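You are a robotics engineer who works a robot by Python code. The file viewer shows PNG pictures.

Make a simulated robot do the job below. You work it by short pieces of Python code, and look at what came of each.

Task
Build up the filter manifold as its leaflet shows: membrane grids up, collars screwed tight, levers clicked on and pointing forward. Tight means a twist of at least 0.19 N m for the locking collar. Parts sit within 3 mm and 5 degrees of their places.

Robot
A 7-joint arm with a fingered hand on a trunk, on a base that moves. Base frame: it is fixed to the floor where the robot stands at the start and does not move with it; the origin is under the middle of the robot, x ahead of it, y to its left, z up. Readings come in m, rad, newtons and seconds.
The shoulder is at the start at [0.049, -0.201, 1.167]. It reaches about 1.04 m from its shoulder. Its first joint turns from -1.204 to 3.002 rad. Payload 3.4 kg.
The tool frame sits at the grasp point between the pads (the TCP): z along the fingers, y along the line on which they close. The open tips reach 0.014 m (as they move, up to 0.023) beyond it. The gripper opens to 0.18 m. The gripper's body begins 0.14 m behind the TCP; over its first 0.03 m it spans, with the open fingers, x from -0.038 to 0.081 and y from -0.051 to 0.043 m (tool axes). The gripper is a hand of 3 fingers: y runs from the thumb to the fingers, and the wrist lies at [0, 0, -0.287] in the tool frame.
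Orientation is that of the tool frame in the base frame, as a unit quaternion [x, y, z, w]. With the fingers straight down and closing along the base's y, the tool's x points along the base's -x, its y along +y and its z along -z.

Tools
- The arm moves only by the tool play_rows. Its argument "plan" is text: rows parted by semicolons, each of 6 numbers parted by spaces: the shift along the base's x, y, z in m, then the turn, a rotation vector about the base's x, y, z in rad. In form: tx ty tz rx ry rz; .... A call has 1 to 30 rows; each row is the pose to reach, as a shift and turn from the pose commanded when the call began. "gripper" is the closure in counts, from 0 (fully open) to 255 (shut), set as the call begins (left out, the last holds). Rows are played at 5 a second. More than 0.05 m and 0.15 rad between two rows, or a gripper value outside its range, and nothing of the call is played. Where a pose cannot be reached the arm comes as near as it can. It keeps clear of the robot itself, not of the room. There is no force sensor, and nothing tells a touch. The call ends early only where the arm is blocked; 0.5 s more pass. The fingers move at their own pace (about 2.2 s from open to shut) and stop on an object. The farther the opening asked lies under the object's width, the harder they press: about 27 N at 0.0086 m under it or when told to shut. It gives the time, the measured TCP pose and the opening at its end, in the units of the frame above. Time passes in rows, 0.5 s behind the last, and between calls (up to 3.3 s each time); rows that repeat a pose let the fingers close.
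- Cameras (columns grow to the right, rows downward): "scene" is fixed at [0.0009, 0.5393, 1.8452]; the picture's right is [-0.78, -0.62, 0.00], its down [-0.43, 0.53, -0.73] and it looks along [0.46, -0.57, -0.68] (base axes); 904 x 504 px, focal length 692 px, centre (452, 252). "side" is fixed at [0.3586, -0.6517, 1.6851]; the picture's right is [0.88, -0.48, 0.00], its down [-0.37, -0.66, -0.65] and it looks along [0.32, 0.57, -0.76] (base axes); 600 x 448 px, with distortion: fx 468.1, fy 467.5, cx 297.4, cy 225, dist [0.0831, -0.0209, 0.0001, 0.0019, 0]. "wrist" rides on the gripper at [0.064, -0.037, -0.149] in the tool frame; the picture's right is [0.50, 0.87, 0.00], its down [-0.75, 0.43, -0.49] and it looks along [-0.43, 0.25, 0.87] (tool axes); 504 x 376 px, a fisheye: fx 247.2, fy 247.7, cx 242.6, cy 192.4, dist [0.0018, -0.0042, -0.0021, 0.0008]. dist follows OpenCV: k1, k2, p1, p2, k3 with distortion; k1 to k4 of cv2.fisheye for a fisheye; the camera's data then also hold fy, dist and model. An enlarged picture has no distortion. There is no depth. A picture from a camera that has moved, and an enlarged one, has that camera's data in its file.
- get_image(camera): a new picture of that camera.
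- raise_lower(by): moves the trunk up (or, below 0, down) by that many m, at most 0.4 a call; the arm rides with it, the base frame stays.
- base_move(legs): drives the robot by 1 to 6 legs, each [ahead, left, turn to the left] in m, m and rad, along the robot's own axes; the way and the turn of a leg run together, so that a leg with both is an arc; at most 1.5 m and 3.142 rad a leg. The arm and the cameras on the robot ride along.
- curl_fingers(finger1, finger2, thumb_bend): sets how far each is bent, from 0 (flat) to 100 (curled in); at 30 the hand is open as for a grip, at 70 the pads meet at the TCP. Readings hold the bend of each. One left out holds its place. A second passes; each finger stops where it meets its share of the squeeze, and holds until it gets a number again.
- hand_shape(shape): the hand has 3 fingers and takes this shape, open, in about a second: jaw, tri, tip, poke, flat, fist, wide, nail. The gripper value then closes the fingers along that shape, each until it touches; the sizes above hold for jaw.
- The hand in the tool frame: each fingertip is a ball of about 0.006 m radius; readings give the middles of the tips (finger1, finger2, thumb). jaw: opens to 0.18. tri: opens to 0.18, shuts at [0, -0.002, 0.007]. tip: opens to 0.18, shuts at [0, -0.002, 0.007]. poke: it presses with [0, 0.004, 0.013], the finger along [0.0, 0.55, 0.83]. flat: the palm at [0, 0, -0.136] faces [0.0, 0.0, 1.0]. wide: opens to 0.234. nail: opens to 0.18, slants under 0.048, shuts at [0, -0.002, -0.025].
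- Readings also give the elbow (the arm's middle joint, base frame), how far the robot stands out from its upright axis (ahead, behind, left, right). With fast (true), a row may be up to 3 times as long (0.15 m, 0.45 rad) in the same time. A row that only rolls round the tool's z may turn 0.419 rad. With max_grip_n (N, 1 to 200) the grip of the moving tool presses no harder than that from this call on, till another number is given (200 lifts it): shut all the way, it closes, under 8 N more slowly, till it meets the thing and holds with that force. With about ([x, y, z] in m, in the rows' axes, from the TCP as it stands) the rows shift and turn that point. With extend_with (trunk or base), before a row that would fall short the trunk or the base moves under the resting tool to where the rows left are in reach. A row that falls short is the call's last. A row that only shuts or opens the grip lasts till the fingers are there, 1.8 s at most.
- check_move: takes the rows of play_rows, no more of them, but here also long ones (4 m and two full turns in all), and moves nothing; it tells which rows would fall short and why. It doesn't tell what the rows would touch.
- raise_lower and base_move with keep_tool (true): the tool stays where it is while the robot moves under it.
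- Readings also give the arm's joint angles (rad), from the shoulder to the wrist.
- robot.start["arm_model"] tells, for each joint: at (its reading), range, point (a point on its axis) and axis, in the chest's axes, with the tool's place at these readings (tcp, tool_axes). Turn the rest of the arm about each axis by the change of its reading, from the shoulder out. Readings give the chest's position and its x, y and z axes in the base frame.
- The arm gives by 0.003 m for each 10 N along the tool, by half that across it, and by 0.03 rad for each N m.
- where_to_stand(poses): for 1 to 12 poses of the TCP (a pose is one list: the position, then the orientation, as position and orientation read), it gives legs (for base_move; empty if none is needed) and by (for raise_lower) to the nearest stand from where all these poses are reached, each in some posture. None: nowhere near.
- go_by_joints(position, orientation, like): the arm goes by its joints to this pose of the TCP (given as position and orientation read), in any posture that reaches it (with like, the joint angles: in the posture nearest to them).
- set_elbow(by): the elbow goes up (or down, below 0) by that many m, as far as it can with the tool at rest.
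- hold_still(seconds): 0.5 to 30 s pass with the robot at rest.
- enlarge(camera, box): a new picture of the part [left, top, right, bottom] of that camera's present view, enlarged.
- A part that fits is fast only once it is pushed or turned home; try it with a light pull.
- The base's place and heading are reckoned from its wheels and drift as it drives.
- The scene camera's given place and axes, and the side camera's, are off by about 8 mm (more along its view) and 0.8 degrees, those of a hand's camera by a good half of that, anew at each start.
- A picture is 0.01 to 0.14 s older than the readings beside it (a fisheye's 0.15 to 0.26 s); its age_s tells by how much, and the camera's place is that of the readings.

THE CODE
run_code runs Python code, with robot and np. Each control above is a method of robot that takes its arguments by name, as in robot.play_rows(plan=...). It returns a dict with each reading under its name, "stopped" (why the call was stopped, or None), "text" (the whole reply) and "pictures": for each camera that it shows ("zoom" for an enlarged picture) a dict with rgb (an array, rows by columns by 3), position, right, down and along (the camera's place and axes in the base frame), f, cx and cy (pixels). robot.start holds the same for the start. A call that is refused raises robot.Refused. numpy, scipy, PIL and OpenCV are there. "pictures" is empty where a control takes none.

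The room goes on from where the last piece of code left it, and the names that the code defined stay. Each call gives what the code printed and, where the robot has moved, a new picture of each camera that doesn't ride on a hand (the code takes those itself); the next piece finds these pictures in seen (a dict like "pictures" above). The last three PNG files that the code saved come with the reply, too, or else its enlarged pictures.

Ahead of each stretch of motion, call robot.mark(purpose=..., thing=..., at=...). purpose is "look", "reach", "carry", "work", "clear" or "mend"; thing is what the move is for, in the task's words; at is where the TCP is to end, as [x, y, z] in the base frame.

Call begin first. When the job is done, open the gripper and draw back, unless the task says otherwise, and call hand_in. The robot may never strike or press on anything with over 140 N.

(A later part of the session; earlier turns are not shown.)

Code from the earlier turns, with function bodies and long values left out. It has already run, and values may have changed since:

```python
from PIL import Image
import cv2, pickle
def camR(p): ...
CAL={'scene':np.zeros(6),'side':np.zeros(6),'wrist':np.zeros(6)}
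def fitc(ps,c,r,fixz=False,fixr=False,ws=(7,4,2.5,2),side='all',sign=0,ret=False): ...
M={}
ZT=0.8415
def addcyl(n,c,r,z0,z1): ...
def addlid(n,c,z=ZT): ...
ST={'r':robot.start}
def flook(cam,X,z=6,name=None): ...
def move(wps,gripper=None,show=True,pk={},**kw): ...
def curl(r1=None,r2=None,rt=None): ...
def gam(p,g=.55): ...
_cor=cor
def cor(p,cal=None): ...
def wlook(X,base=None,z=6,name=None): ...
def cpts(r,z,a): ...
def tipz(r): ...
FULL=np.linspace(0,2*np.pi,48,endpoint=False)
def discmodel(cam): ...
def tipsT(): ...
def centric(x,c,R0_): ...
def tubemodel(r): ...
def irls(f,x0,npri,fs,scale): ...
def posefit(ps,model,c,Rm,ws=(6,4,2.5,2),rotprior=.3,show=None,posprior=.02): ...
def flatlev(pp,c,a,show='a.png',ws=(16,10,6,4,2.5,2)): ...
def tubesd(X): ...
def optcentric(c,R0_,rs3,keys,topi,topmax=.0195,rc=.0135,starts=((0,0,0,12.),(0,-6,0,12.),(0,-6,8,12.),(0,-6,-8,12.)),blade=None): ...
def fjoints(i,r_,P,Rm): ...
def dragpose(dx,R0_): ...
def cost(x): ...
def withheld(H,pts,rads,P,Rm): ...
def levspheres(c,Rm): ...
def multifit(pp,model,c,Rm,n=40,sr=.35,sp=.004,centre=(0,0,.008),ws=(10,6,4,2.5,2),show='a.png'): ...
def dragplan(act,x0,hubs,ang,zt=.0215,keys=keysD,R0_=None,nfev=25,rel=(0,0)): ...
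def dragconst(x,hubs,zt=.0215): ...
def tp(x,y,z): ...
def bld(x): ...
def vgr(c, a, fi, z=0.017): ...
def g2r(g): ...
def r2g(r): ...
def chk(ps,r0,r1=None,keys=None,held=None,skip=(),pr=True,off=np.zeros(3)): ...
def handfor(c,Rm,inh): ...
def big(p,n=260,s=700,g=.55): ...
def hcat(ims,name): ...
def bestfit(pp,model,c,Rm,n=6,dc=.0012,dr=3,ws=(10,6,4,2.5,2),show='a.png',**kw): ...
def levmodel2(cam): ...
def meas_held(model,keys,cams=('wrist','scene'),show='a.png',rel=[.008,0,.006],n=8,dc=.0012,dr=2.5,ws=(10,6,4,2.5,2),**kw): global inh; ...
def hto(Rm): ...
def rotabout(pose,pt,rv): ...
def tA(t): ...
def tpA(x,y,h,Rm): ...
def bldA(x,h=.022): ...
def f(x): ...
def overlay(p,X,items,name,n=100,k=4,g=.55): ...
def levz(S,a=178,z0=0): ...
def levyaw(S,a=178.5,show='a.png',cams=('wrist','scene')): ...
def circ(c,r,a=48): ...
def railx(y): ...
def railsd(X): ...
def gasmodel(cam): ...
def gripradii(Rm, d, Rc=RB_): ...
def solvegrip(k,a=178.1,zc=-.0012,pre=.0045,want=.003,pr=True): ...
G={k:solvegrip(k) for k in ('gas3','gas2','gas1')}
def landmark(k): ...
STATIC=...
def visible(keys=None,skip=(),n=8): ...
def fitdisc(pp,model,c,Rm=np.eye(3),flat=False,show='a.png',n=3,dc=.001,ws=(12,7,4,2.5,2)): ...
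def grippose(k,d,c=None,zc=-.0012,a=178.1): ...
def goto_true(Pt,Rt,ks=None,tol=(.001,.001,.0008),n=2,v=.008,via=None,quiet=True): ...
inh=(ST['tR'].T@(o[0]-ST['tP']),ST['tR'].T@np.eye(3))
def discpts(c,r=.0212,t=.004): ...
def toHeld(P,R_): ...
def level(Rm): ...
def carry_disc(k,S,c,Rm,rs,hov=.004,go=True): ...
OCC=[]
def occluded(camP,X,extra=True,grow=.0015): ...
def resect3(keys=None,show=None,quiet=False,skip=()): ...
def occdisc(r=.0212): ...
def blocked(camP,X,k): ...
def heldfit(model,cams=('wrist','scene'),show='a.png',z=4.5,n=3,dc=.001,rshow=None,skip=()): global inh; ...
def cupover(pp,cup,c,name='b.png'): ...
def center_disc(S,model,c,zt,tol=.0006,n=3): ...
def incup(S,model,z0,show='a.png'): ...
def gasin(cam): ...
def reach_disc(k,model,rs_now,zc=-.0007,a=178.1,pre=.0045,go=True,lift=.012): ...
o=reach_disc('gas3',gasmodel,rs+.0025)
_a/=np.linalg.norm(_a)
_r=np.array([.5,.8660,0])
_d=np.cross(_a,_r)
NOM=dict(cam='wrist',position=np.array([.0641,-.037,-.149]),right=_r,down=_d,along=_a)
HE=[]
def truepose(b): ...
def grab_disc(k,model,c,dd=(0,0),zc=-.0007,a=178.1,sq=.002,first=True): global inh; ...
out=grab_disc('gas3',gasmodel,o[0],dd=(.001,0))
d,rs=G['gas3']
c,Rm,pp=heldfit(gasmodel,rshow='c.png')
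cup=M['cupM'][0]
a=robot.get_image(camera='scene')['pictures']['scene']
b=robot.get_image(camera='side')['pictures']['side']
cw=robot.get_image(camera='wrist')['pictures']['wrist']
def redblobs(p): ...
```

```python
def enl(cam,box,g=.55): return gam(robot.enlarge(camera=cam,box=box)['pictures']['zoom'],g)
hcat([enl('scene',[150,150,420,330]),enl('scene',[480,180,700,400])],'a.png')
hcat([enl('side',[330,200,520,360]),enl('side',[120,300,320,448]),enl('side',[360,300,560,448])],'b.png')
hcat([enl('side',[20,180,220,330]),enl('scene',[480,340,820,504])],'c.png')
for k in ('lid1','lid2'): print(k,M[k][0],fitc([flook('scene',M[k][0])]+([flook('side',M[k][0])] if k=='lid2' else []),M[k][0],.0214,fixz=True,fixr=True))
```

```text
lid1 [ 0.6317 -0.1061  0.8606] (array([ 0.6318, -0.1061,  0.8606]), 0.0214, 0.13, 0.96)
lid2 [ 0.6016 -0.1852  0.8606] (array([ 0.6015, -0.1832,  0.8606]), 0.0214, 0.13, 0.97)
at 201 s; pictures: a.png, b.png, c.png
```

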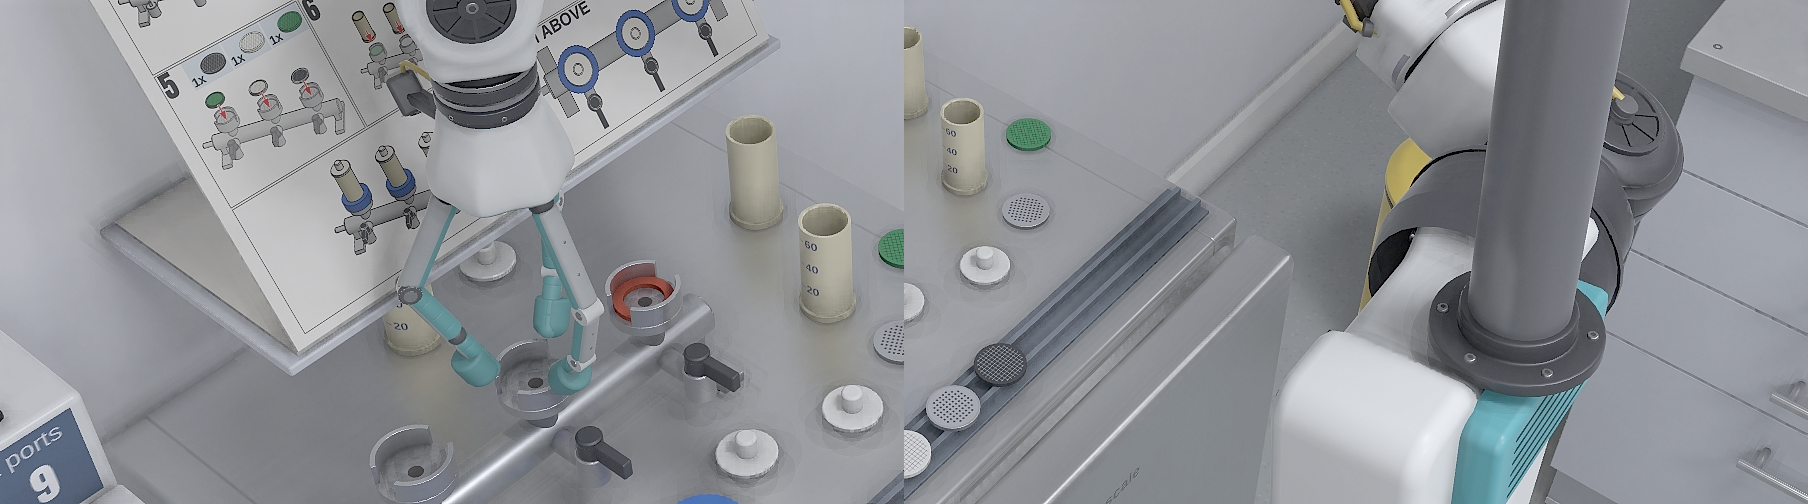

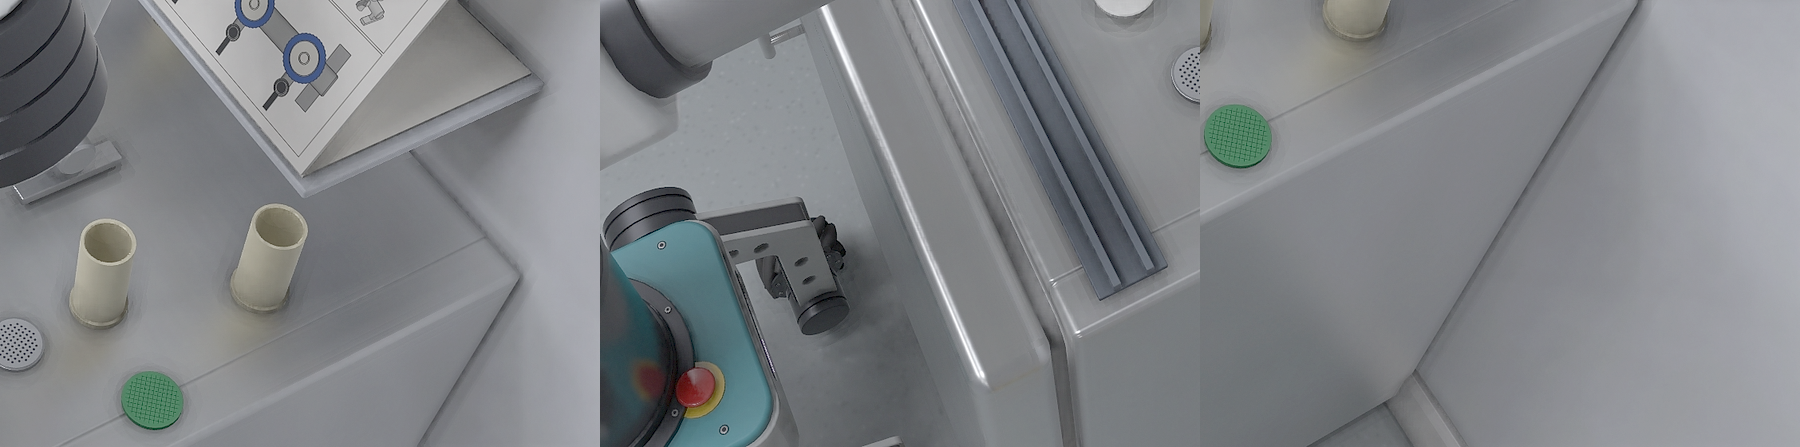

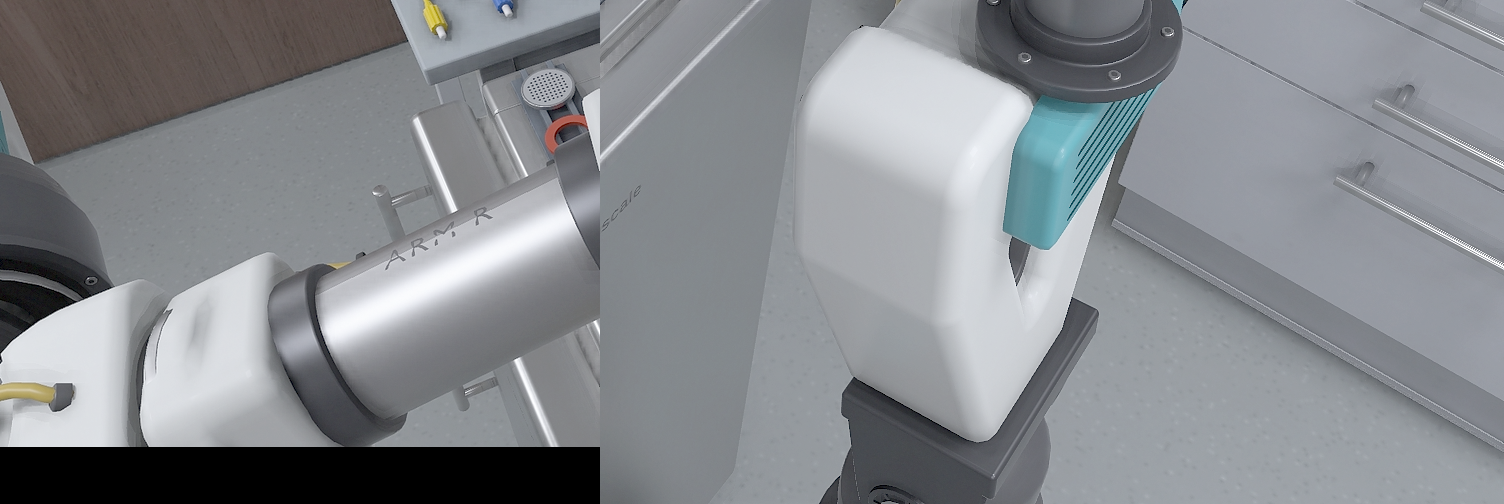

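```python
print(ST['r']['t'],list(ST['r']['pictures'].keys()),list(seen.keys()))
for kx,p in ST['r']['pictures'].items(): print(kx,redblobs(p))
for kx,p in seen.items(): print('seen',kx,redblobs(p))
import glob
fs=sorted(glob.glob('*_wrist.png'),key=lambda s:int(s.split('_')[0]));print(fs[-4:])
for f_ in fs[-3:]:
    print(f_,redblobs({'rgb':np.array(Image.open(f_).convert('RGB'))}))
if len(fs)>1: Image.fromarray(gam({'rgb':np.array(Image.open(fs[-2]).convert('RGB'))},.7)).resize((1008,752),Image.BICUBIC).save('a.png')
```

```text
198.4 [] ['scene', 'side']
seen scene [([292.0, 62.0], 4), ([270.0, 86.0], 4), ([203.0, 190.0], 3), ([810.0, 200.0], 235), ([814.0, 212.0], 3), ([351.0, 254.0], 136), ([369.0, 399.0], 311), ([220.0, 471.0], 307), ([32.0, 483.0], 416), ([51.0, 497.0], 119)]
seen side [([236.0, 26.0], 8), ([231.0, 78.0], 77), ([171.0, 84.0], 25), ([215.0, 158.0], 32), ([210.0, 223.0], 66), ([150.0, 430.0], 134)]
[]
at 201 s; pictures: none, as the robot has not moved
```

```python
M['lid2']=(np.array([.6015,-.1832,.8606]),.0214);addlid('lid2',M['lid2'][0])
resect3(skip=('black',))
X=M['sup1'][0];ps=[flook('scene',X),flook('side',X)]
for r,z in ((.0185,.8665),(.0195,.8665),(.0205,.866),(.0212,.8655)): print(r,fitc(ps,[X[0],X[1],z],r,ws=(2.5,2,1.5)))
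hcat([big(p,170,800,.8) for p in ps],'a.png')
X=M['black'][0];ps=[flook('scene',X),wlook(X,z=6)];print(fitc(ps,X+[0,-.0005,0],.02115,fixz=True,fixr=True))
o=fitdisc(ps,discmodel,X,flat=True,show='b.png')
```

```text
resect 0.81 ['cupM 20/59', 'lid1 43/48', 'fun1 46/48', 'gas1 93/96', 'cupR 24/33', 'cupL 25/32', 'lid2 29/33', 'white 29/33'] true-cmd mm [ 1.1 -1.6 -0.3] deg [0.1  0.18 0.07] true-read [ 1.3 -1.4 -0.8]
0.0185 (array([0.527 , 0.1262, 0.8671]), np.float64(0.019501719020344758), 0.07, 1.0)
0.0195 (array([0.527 , 0.1262, 0.8671]), np.float64(0.01950195385358772), 0.08, 1.0)
0.0205 (array([0.5263, 0.1256, 0.8669]), np.float64(0.02041359720038906), 0.43, 0.81)
0.0212 (array([0.5276, 0.1257, 0.8658]), np.float64(0.02120371373118278), 0.21, 0.84)
(array([ 0.5196, -0.1016,  0.867 ]), 0.02115, 0.29, 0.96)
c [ 0.5196 -0.1017  0.8669] yaw 0.0 tilt(axis xy deg) [-0. -0.] (95, 0.97)
at 201 s; pictures: a.png, b.png
```

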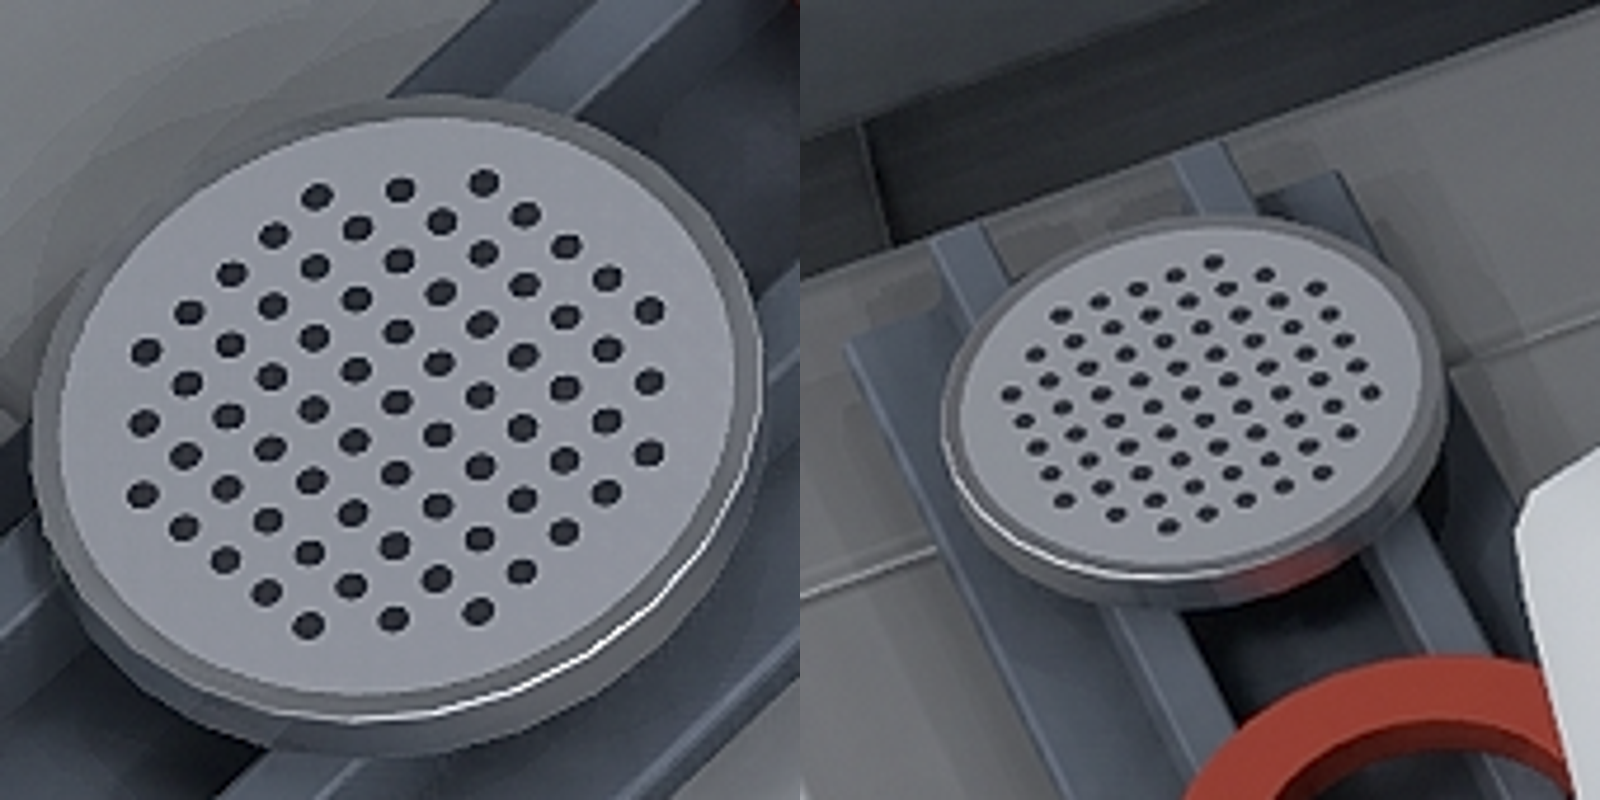

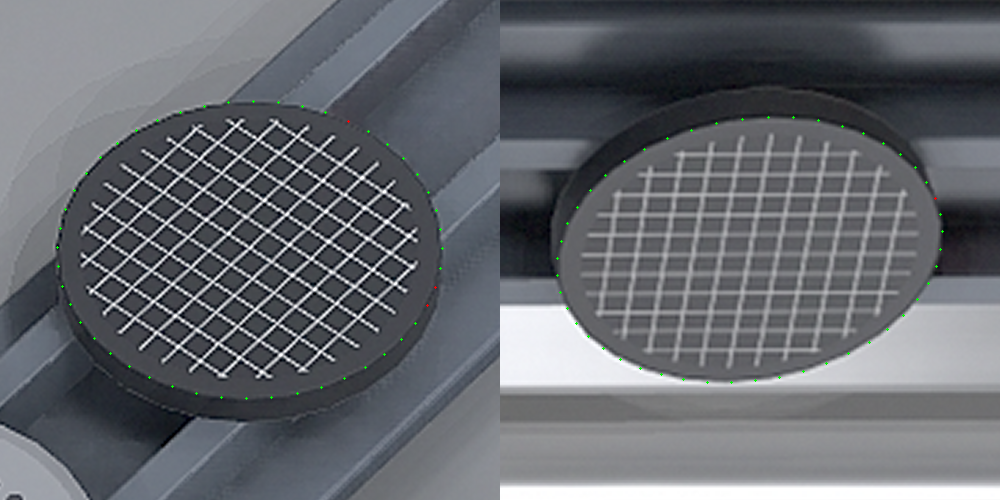

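```python
def supmodel(cam): return [cpts(.0195,0,FULL)]
M['black']=(o[0],.02115);M['sup1']=(np.array([.527,.1262,.8671]),.0212)
for k,z,cams in (('sup2',.8671,('scene',)),('sup3',ZT+.0042,('scene','side'))):
    X=M[k][0];r_=fitc([flook(cm,X) for cm in cams],[X[0]-.0005,X[1]+.0005,z],.0195,ws=(3,2,1.5),fixr=True,fixz=len(cams)==1);print(k,r_);M[k]=(r_[0],.0212)
for k in ('black','sup1','sup2','sup3'): addcyl(k,M[k][0],.0212,M[k][0][2]-.0042,M[k][0][2])
_lm2=landmark
def landmark(k):
    if k.startswith('sup'): return supmodel,M[k][0],np.eye(3),.0212
    return _lm2(k)
STATIC+=['sup1','sup2','sup3']
G['gas1']=solvegrip('gas1',zc=-.0028,want=.002)
o=reach_disc('gas1',gasmodel,rs-.002,zc=-.0028)
for cm in ('scene','side','wrist'):
    p=robot.get_image(camera=cm)['pictures'][cm];print(cm,redblobs(p))
Image.fromarray(gam(p,.7)).resize((1008,752),Image.BICUBIC).save('c.png')
```

```text
sup2 (array([ 0.5215, -0.0449,  0.8671]), 0.0195, 0.06, 1.0)
sup3 (array([ 0.6184, -0.2618,  0.8546]), 0.0195, 0.07, 0.96)
gas1 d [0.011 0.   ] r [0.0202 0.0381 0.0197] (1.8, 'rail', 'f2c')
13 cupM f2c | 15 cupM f0c | 24 cupM f0c | 39 levM f0c | 39 levL f2c | 46 col2 f2c | 28 gas1 f1c | 15 gas1 f1c | 8 gas1 f1c | 5 gas1 f1c
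t 203.8 stop None P [0.5353 0.0706 0.8853] open 0.0331 bend [61.0, 63.0, 60.0] q [2.01, 0.12, -1.89, 1.72, -1.27, 1.26, 0.49] | err mm [-0.3  0.5  0.3] deg [ 0.06  0.22 -0.04]
t 204.7 stop None P [0.5355 0.0704 0.8856] open 0.0289 bend [61.0, 53.0, 62.0] q [2.01, 0.12, -1.89, 1.72, -1.27, 1.26, 0.49] | err mm [-0.1  0.3  0.6] deg [ 0.06  0.22 -0.04]
{'finger1': 61.9, 'finger2': 53.9, 'thumb_bend': 62.2} (array([0.0267, 0.0442, 0.0244]), array([0.007 , 0.0071, 0.007 ]))
resect 0.87 ['gas1 88/96', 'lid1 38/48', 'black 35/40', 'white 23/25', 'sup1 19/24'] true-cmd mm [ 0.3 -1.3  0.3] deg [-0.1   0.29  0.05] true-read [ 0.4 -1.6 -0.3]
c [0.5251 0.0691 0.867 ] yaw 0.0 tilt(axis xy deg) [-0. -0.] (190, 0.96)
moved mm [ 0.  0. -0.]
scene [([293.0, 63.0], 10), ([270.0, 86.0], 4), ([266.0, 160.0], 5), ([810.0, 200.0], 237), ([814.0, 212.0], 3), ([369.0, 399.0], 303), ([220.0, 470.0], 307), ([32.0, 483.0], 417), ([51.0, 497.0], 119)]
side [([236.0, 26.0], 8), ([231.0, 78.0], 76), ([171.0, 84.0], 25), ([336.0, 224.0], 112), ([150.0, 430.0], 129)]
wrist [([36.0, 10.0], 6), ([7.0, 49.0], 3), ([14.0, 108.0], 249), ([248.0, 181.0], 1180)]
at 205 s; pictures: scene, side, b.png, c.png
```

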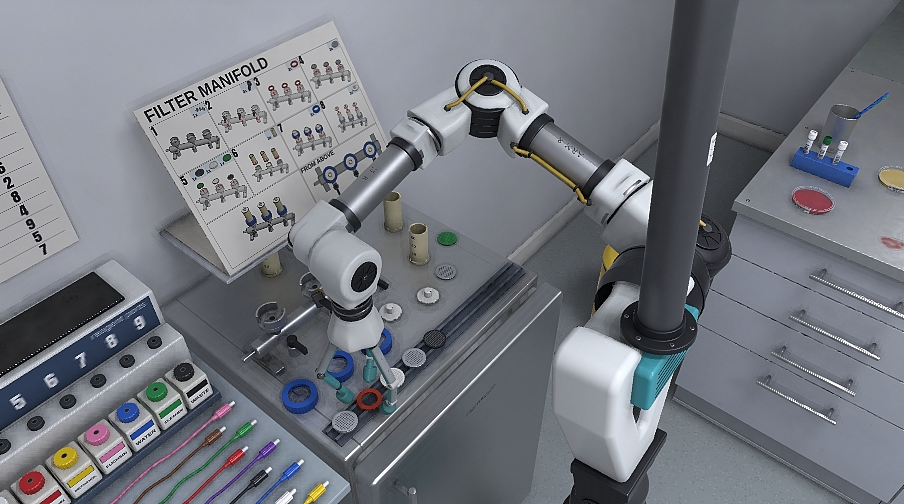

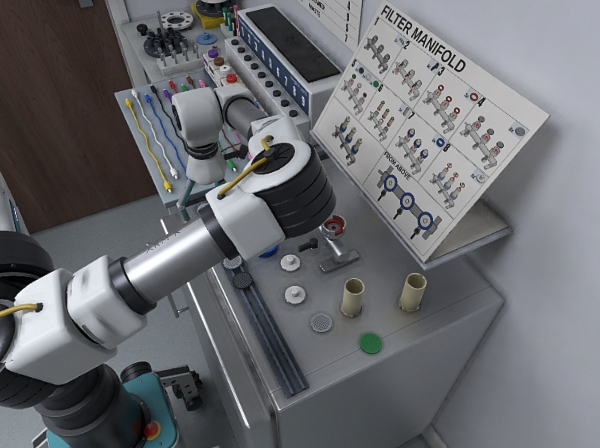

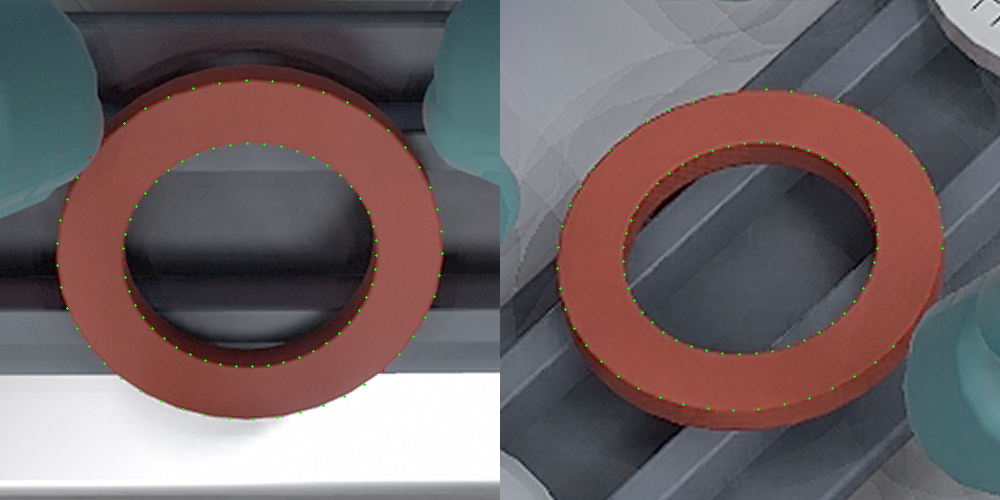

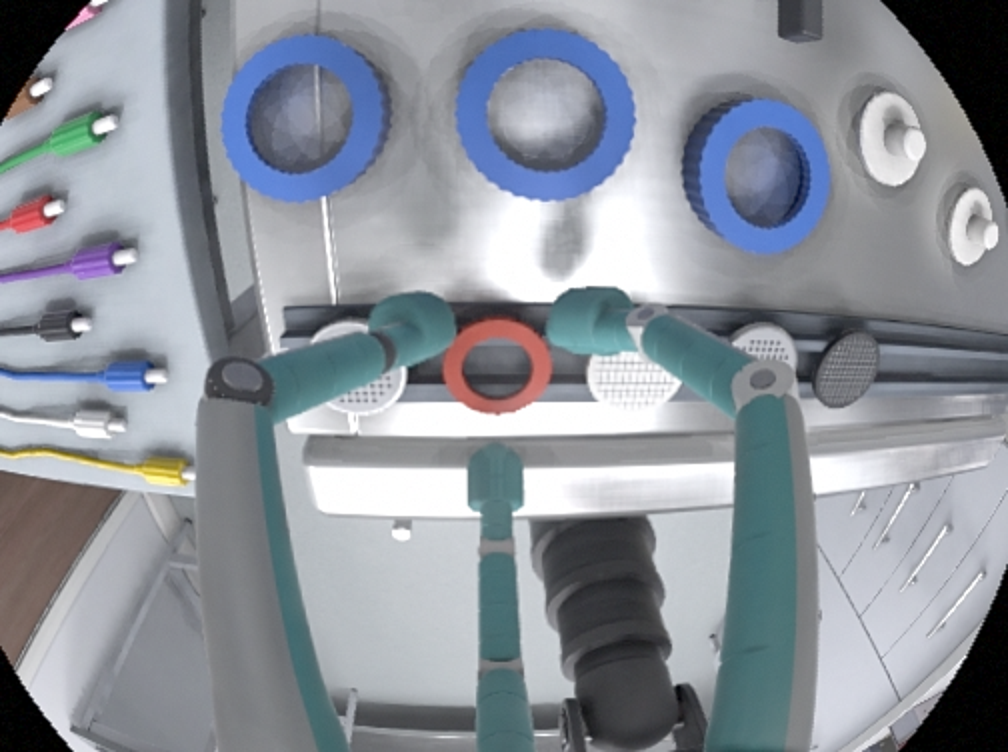

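```python
def tipheights(c,Rm):
    T=np.array(ST['r']['fingertips'])*[1,1,0]+[0,0,.0075];T=T@ST['tR'].T+ST['tP'];L=(T-c)@Rm
    print('tips under top mm',(L[:,2]*1000).round(1),'radius',(np.hypot(L[:,0],L[:,1])*1000).round(1));return L[:,2]
out=grab_disc('gas1',gasmodel,o[0],zc=-.0028,sq=.0017)
if out: tipheights(*out[:2])
```

```text
t 206.0 stop None P [0.5361 0.0708 0.8724] open 0.0289 bend [61.0, 53.0, 62.0] q [1.99, 0.11, -1.91, 1.72, -1.29, 1.24, 0.49] | err mm [0.3 0.4 1.2] deg [ 0.06  0.22 -0.04]
true-target [0.2 0.1 0.5]
t 206.9 stop None P [0.536  0.0708 0.8725] open 0.0198 bend [64.0, 56.0, 64.0] q [1.99, 0.11, -1.91, 1.72, -1.29, 1.24, 0.49] | err mm [0.2 0.4 1.3] deg [ 0.06  0.22 -0.04]
{'finger1': 64.7, 'finger2': 56.7, 'thumb_bend': 64.9} (array([0.0202, 0.0383, 0.0202]), array([0.0067, 0.0072, 0.0072]))
resect 0.84 ['lid1 36/48', 'black 41/48', 'sup1 21/27', 'white 25/27', 'sup2 18/18'] true-cmd mm [ 0.5 -1.1  0.4] deg [-0.11  0.27  0.03] true-read [ 0.4 -1.5 -0.9]
c [0.5244 0.0701 0.867 ] yaw -0.0 tilt(axis xy deg) [-0.1 -0.1] (190, 0.99)
in hand [-0.0106  0.0056  0.0047]
[[ 0.0213 -0.0188 -0.0021]
 [-0.0263  0.0002 -0.0024]
 [ 0.0225  0.0164 -0.0027]]
tips under top mm [-2.9 -2.7 -3. ] radius [28.4 26.3 27.9]
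at 207 s; pictures: scene, side, a.png
```

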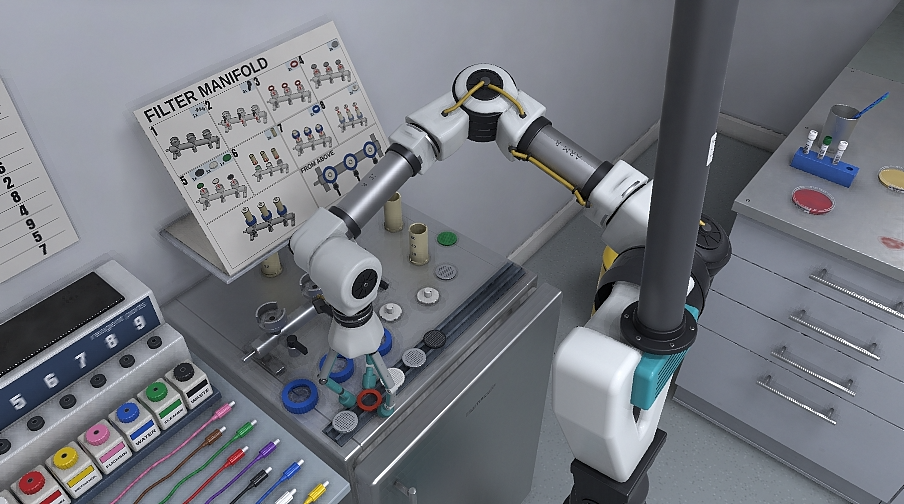

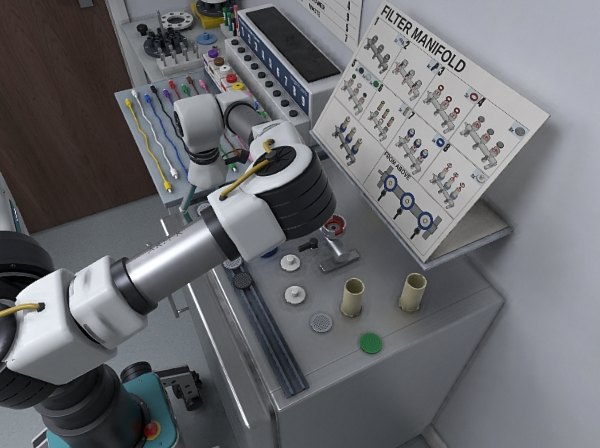

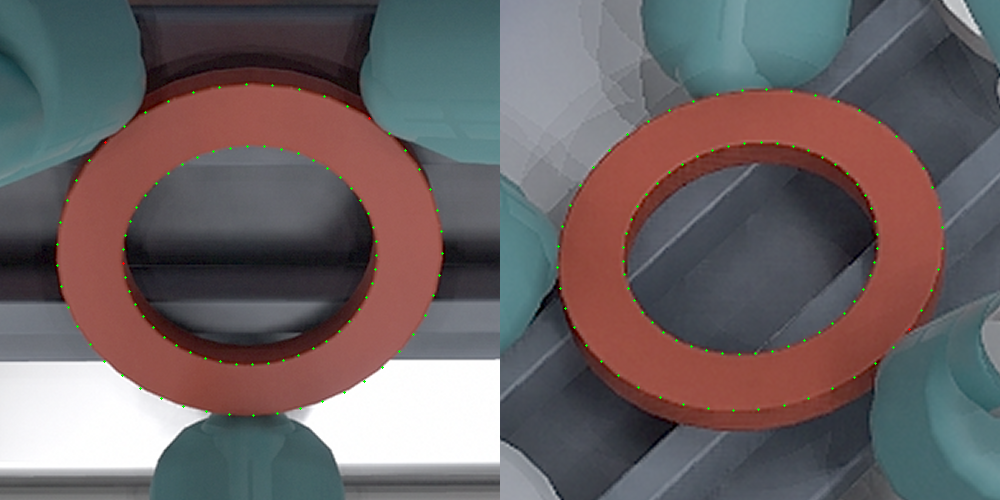

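```python
d,rs=G['gas1'];curl(*(rs-.0033));occdisc()
robot.mark(purpose='carry',thing='gasket into cup L',at=[.747,.081,.967])
move([(ST['cP']+[0,0,.008],ST['cR'])],v=.005,acc=.004,hold=1)
out=heldfit(gasmodel,skip=('gas1',));tipheights(*out[:2])
```

```text
t 208.1 stop None P [0.536  0.0709 0.8726] open 0.0152 bend [65.0, 57.0, 65.0] q [1.99, 0.11, -1.9, 1.72, -1.29, 1.25, 0.49] | err mm [0.2 0.5 1.4] deg [ 0.06  0.22 -0.04]
{'finger1': 65.4, 'finger2': 57.4, 'thumb_bend': 65.7} (array([0.0176, 0.0363, 0.0171]), array([0.0065, 0.0072, 0.007 ]))
t 209.3 stop None P [0.5362 0.0716 0.8801] open 0.0152 bend [65.0, 57.0, 65.0] q [2.0, 0.12, -1.89, 1.72, -1.28, 1.26, 0.49] | err mm [0.4 1.2 0.9] deg [ 0.06  0.22 -0.04]
resect 0.64 ['lid1 39/48', 'black 44/48', 'sup1 8/23', 'white 3/23', 'sup2 9/19'] true-cmd mm [ 1.1 -0.2  0.7] deg [-0.16  0.47 -0.24] true-read [ 0.7 -1.4 -0.2]
c [0.5241 0.0704 0.875 ] yaw -0.3 tilt(axis xy deg) [-0.8 -0.1] (144, 0.81)
in hand [-0.0109  0.0066  0.005 ]
tips under top mm [-2.9 -1.9 -3.1] radius [26.7 23.6 26.4]
at 209 s; pictures: scene, side, a.png
```

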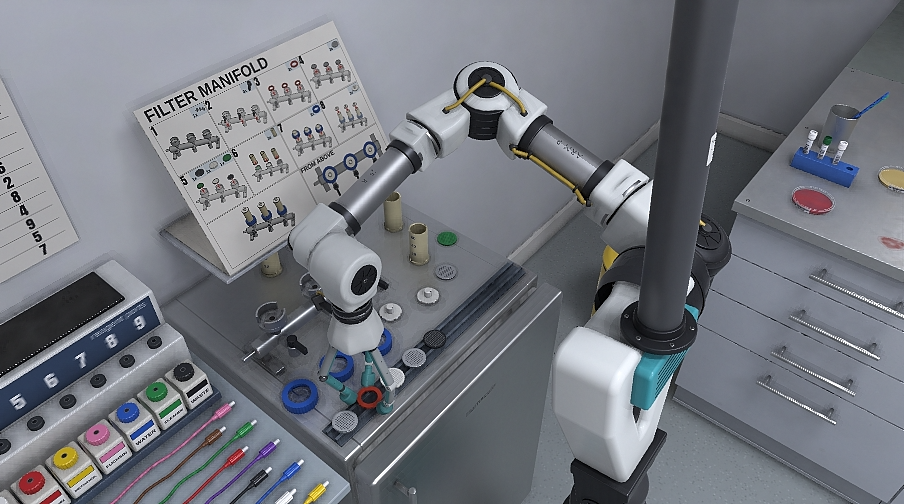

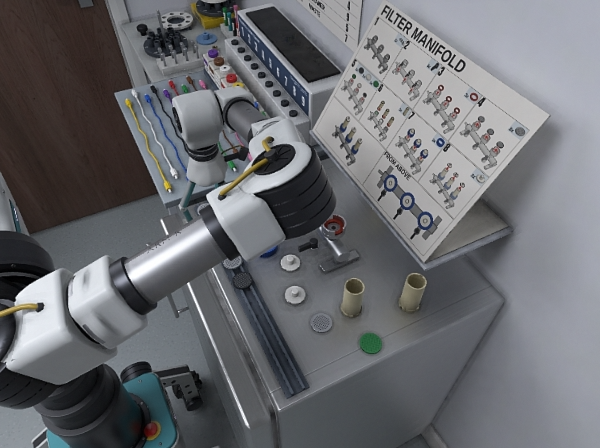

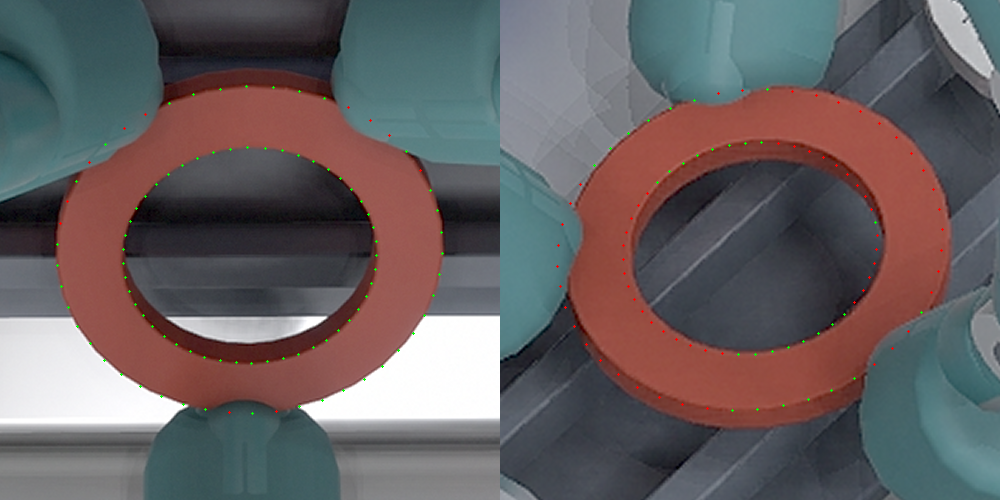

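```python
c,Rm,pp=out
ps_,zb=carry_disc('gas1','L',c,Rm,rs,hov=.003)
c,Rm,pp=heldfit(gasmodel,rshow='c.png');cup=M['cupL'][0];print('to cup mm',(c-cup)*1000);tipheights(c,Rm);cupover(pp,cup,c)
```

```text
21 white held | 37 sup1 held | 50 col2 f0c | 47 levL f2c | 37 levL f2c | 33 cupL f2c | 17 cupL f2c | 16 cupL f0c | 14 cupL f0c | 7 cupL f2c | 4 cupL f2c | 4 cupL f2c | 4 cupL f2c
t 212.1 stop None P [0.749  0.0818 0.9669] open 0.0151 bend [65.0, 57.0, 65.0] q [1.96, -0.03, -1.86, 0.9, -1.17, 1.53, -0.14] | err mm [ 0.8 -0.8 -0.4] deg [ 0.06  0.22 -0.04]
resect 0.74 ['cupR 63/68', 'cupM 24/39', 'sup1 27/48', 'white 44/48', 'sup2 20/48', 'sup3 38/40', 'black 25/32', 'lid2 16/26'] true-cmd mm [ 0.9 -1.5  0.2] deg [-0.11  0.28  0.1 ] true-read [ 0.1 -0.7  0.6]
c [0.7369 0.0814 0.9635] yaw 0.0 tilt(axis xy deg) [-1.6 -0. ] (168, 0.96)
in hand [-0.0105  0.0062  0.0041]
to cup mm [ 0.6619  0.0608 12.0945]
tips under top mm [-4.1 -2.6 -4.2] radius [26.3 24.2 25.9]
at 212 s; pictures: scene, side, c.png, a.png, b.png
```

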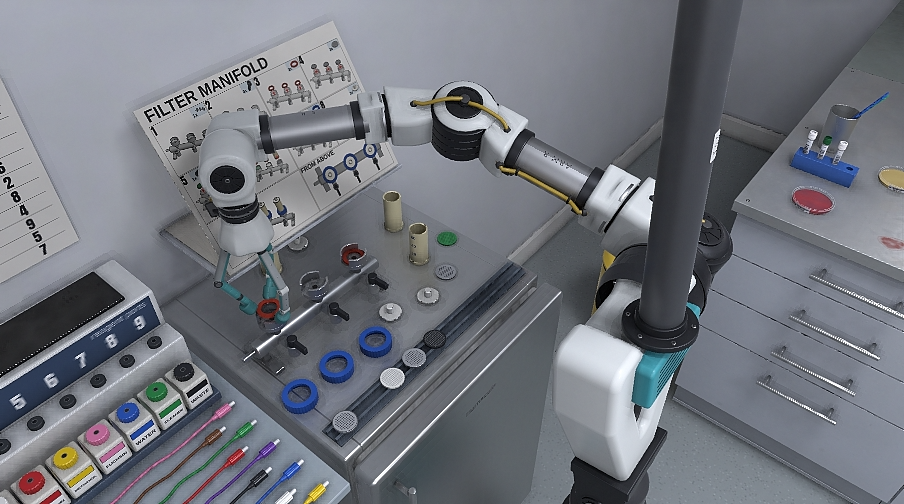

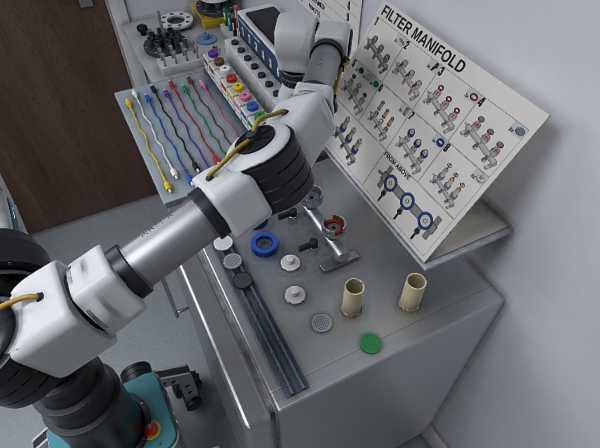

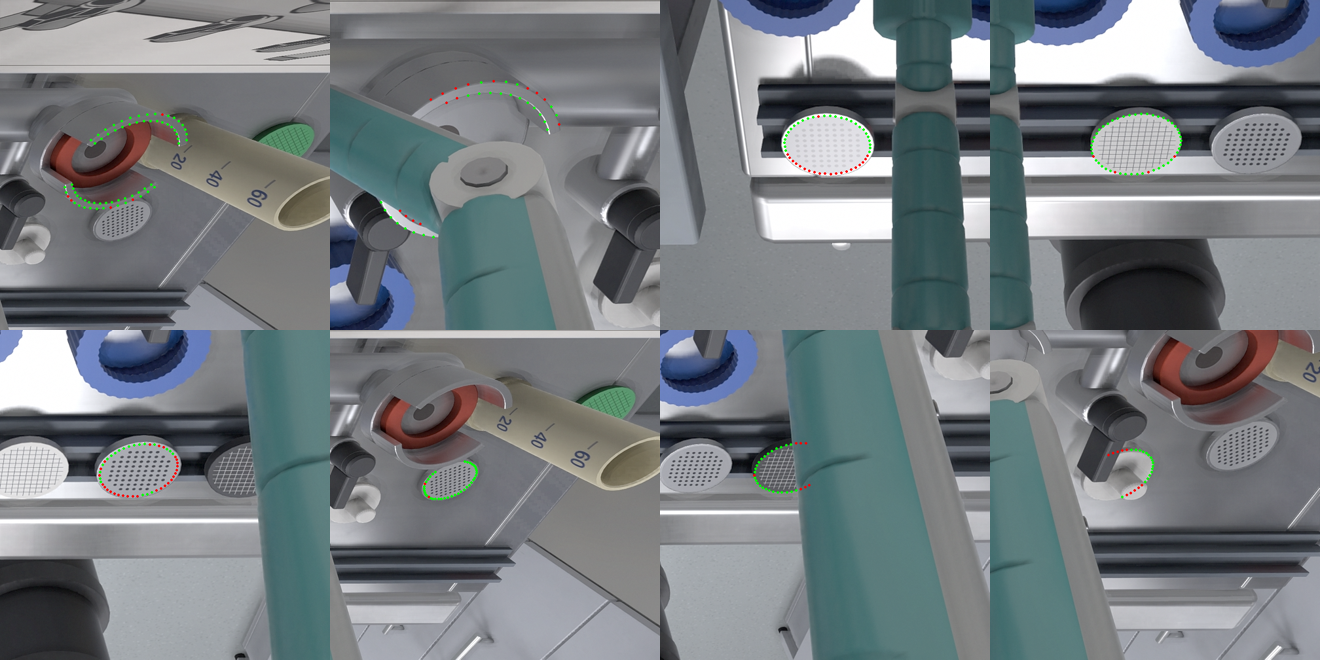

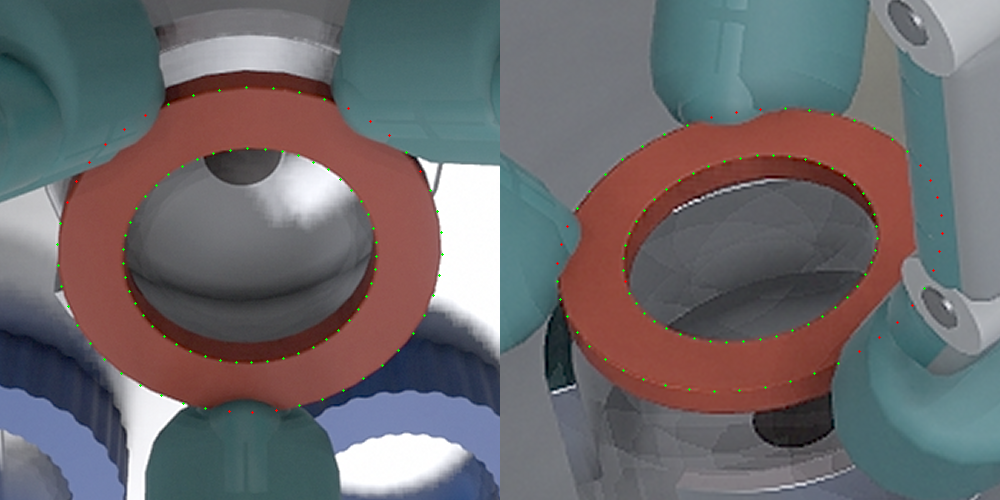

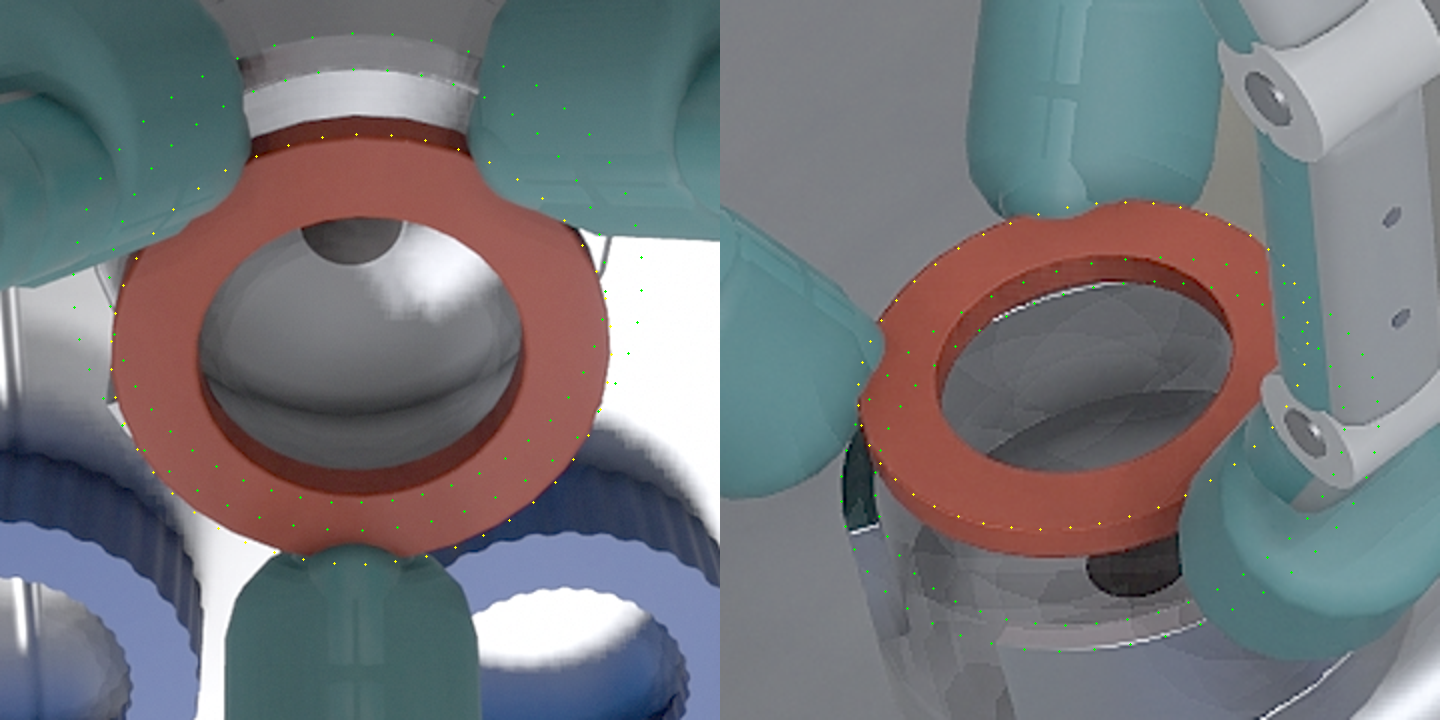

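```python
def center_disc(S,model,c,zt,tol=.00055,n=2,aim=(-.0003,0)):
    cup=M['cup'+S][0]
    for i in range(n):
        e=cup+[aim[0],aim[1],zt]-c
        if np.hypot(*e[:2])<tol and abs(e[2])<.0015: break
        move([(ST['cP']+e,ST['cR'])],v=.003,acc=.003,vend=.002,hold=2,show=False)
        c,Rm,pp=heldfit(model,n=2,dc=.0006);print('t %.1f to cup mm'%ST['r']['t'],((c-cup)*1000).round(1));cupover(pp,cup,c)
    return c,np.hypot(*(cup[:2]+aim-c[:2]))
def letgo(S,rs,model,z0,name):
    robot.mark(purpose='clear',thing=name+' in cup '+S,at=[float(v) for v in ST['cP']])
    curl(*(rs+.0025));OCC[:]=[];return incup(S,model,z0,show='c.png')
c,e=center_disc('L',gasmodel,c,.0107)
if e<.0007: o=letgo('L',rs,gasin,-.012,'gasket')
```

```text
resect 0.77 ['cupR 66/68', 'cupM 21/39', 'sup1 28/48', 'white 44/48', 'sup2 24/48', 'sup3 42/43', 'black 25/29', 'lid2 17/25'] true-cmd mm [ 1.9 -1.6  0.2] deg [-0.11  0.24  0.08] true-read [ 0.5 -0.4 -0.2]
c [0.7363 0.0812 0.9611] yaw 0.0 tilt(axis xy deg) [-1. -0.] (163, 0.75)
in hand [-0.011   0.0065  0.005 ]
t 212.7 to cup mm [ 0.1 -0.2  9.7]
t 213.8 stop None P [0.747  0.0831 0.9669] open 0.0259 bend [62.0, 54.0, 63.0] q [1.96, -0.03, -1.86, 0.91, -1.17, 1.52, -0.13] | err mm [-0.2  0.6  1. ] deg [ 0.06  0.22 -0.04]
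{'finger1': 62.8, 'finger2': 54.8, 'thumb_bend': 63.1} (array([0.0256, 0.0431, 0.0222]), array([0.0066, 0.0064, 0.0067]))
resect 0.74 ['cupL 33/55', 'cupR 64/68', 'cupM 24/43', 'sup1 28/48', 'white 45/48', 'sup2 22/48', 'black 34/38', 'sup3 37/41'] true-cmd mm [ 0.9 -1.7 -0.1] deg [-0.12  0.25  0.05] true-read [ 1.2 -2.2 -1.1]
in cup L [  0.    0.8 -11.7] c [0.7362 0.0822 0.9396] yaw -0.0 tilt(axis xy deg) [0.7 0.3] (85, 0.91)
at 214 s; pictures: scene, side, a.png, b.png, c.png
```

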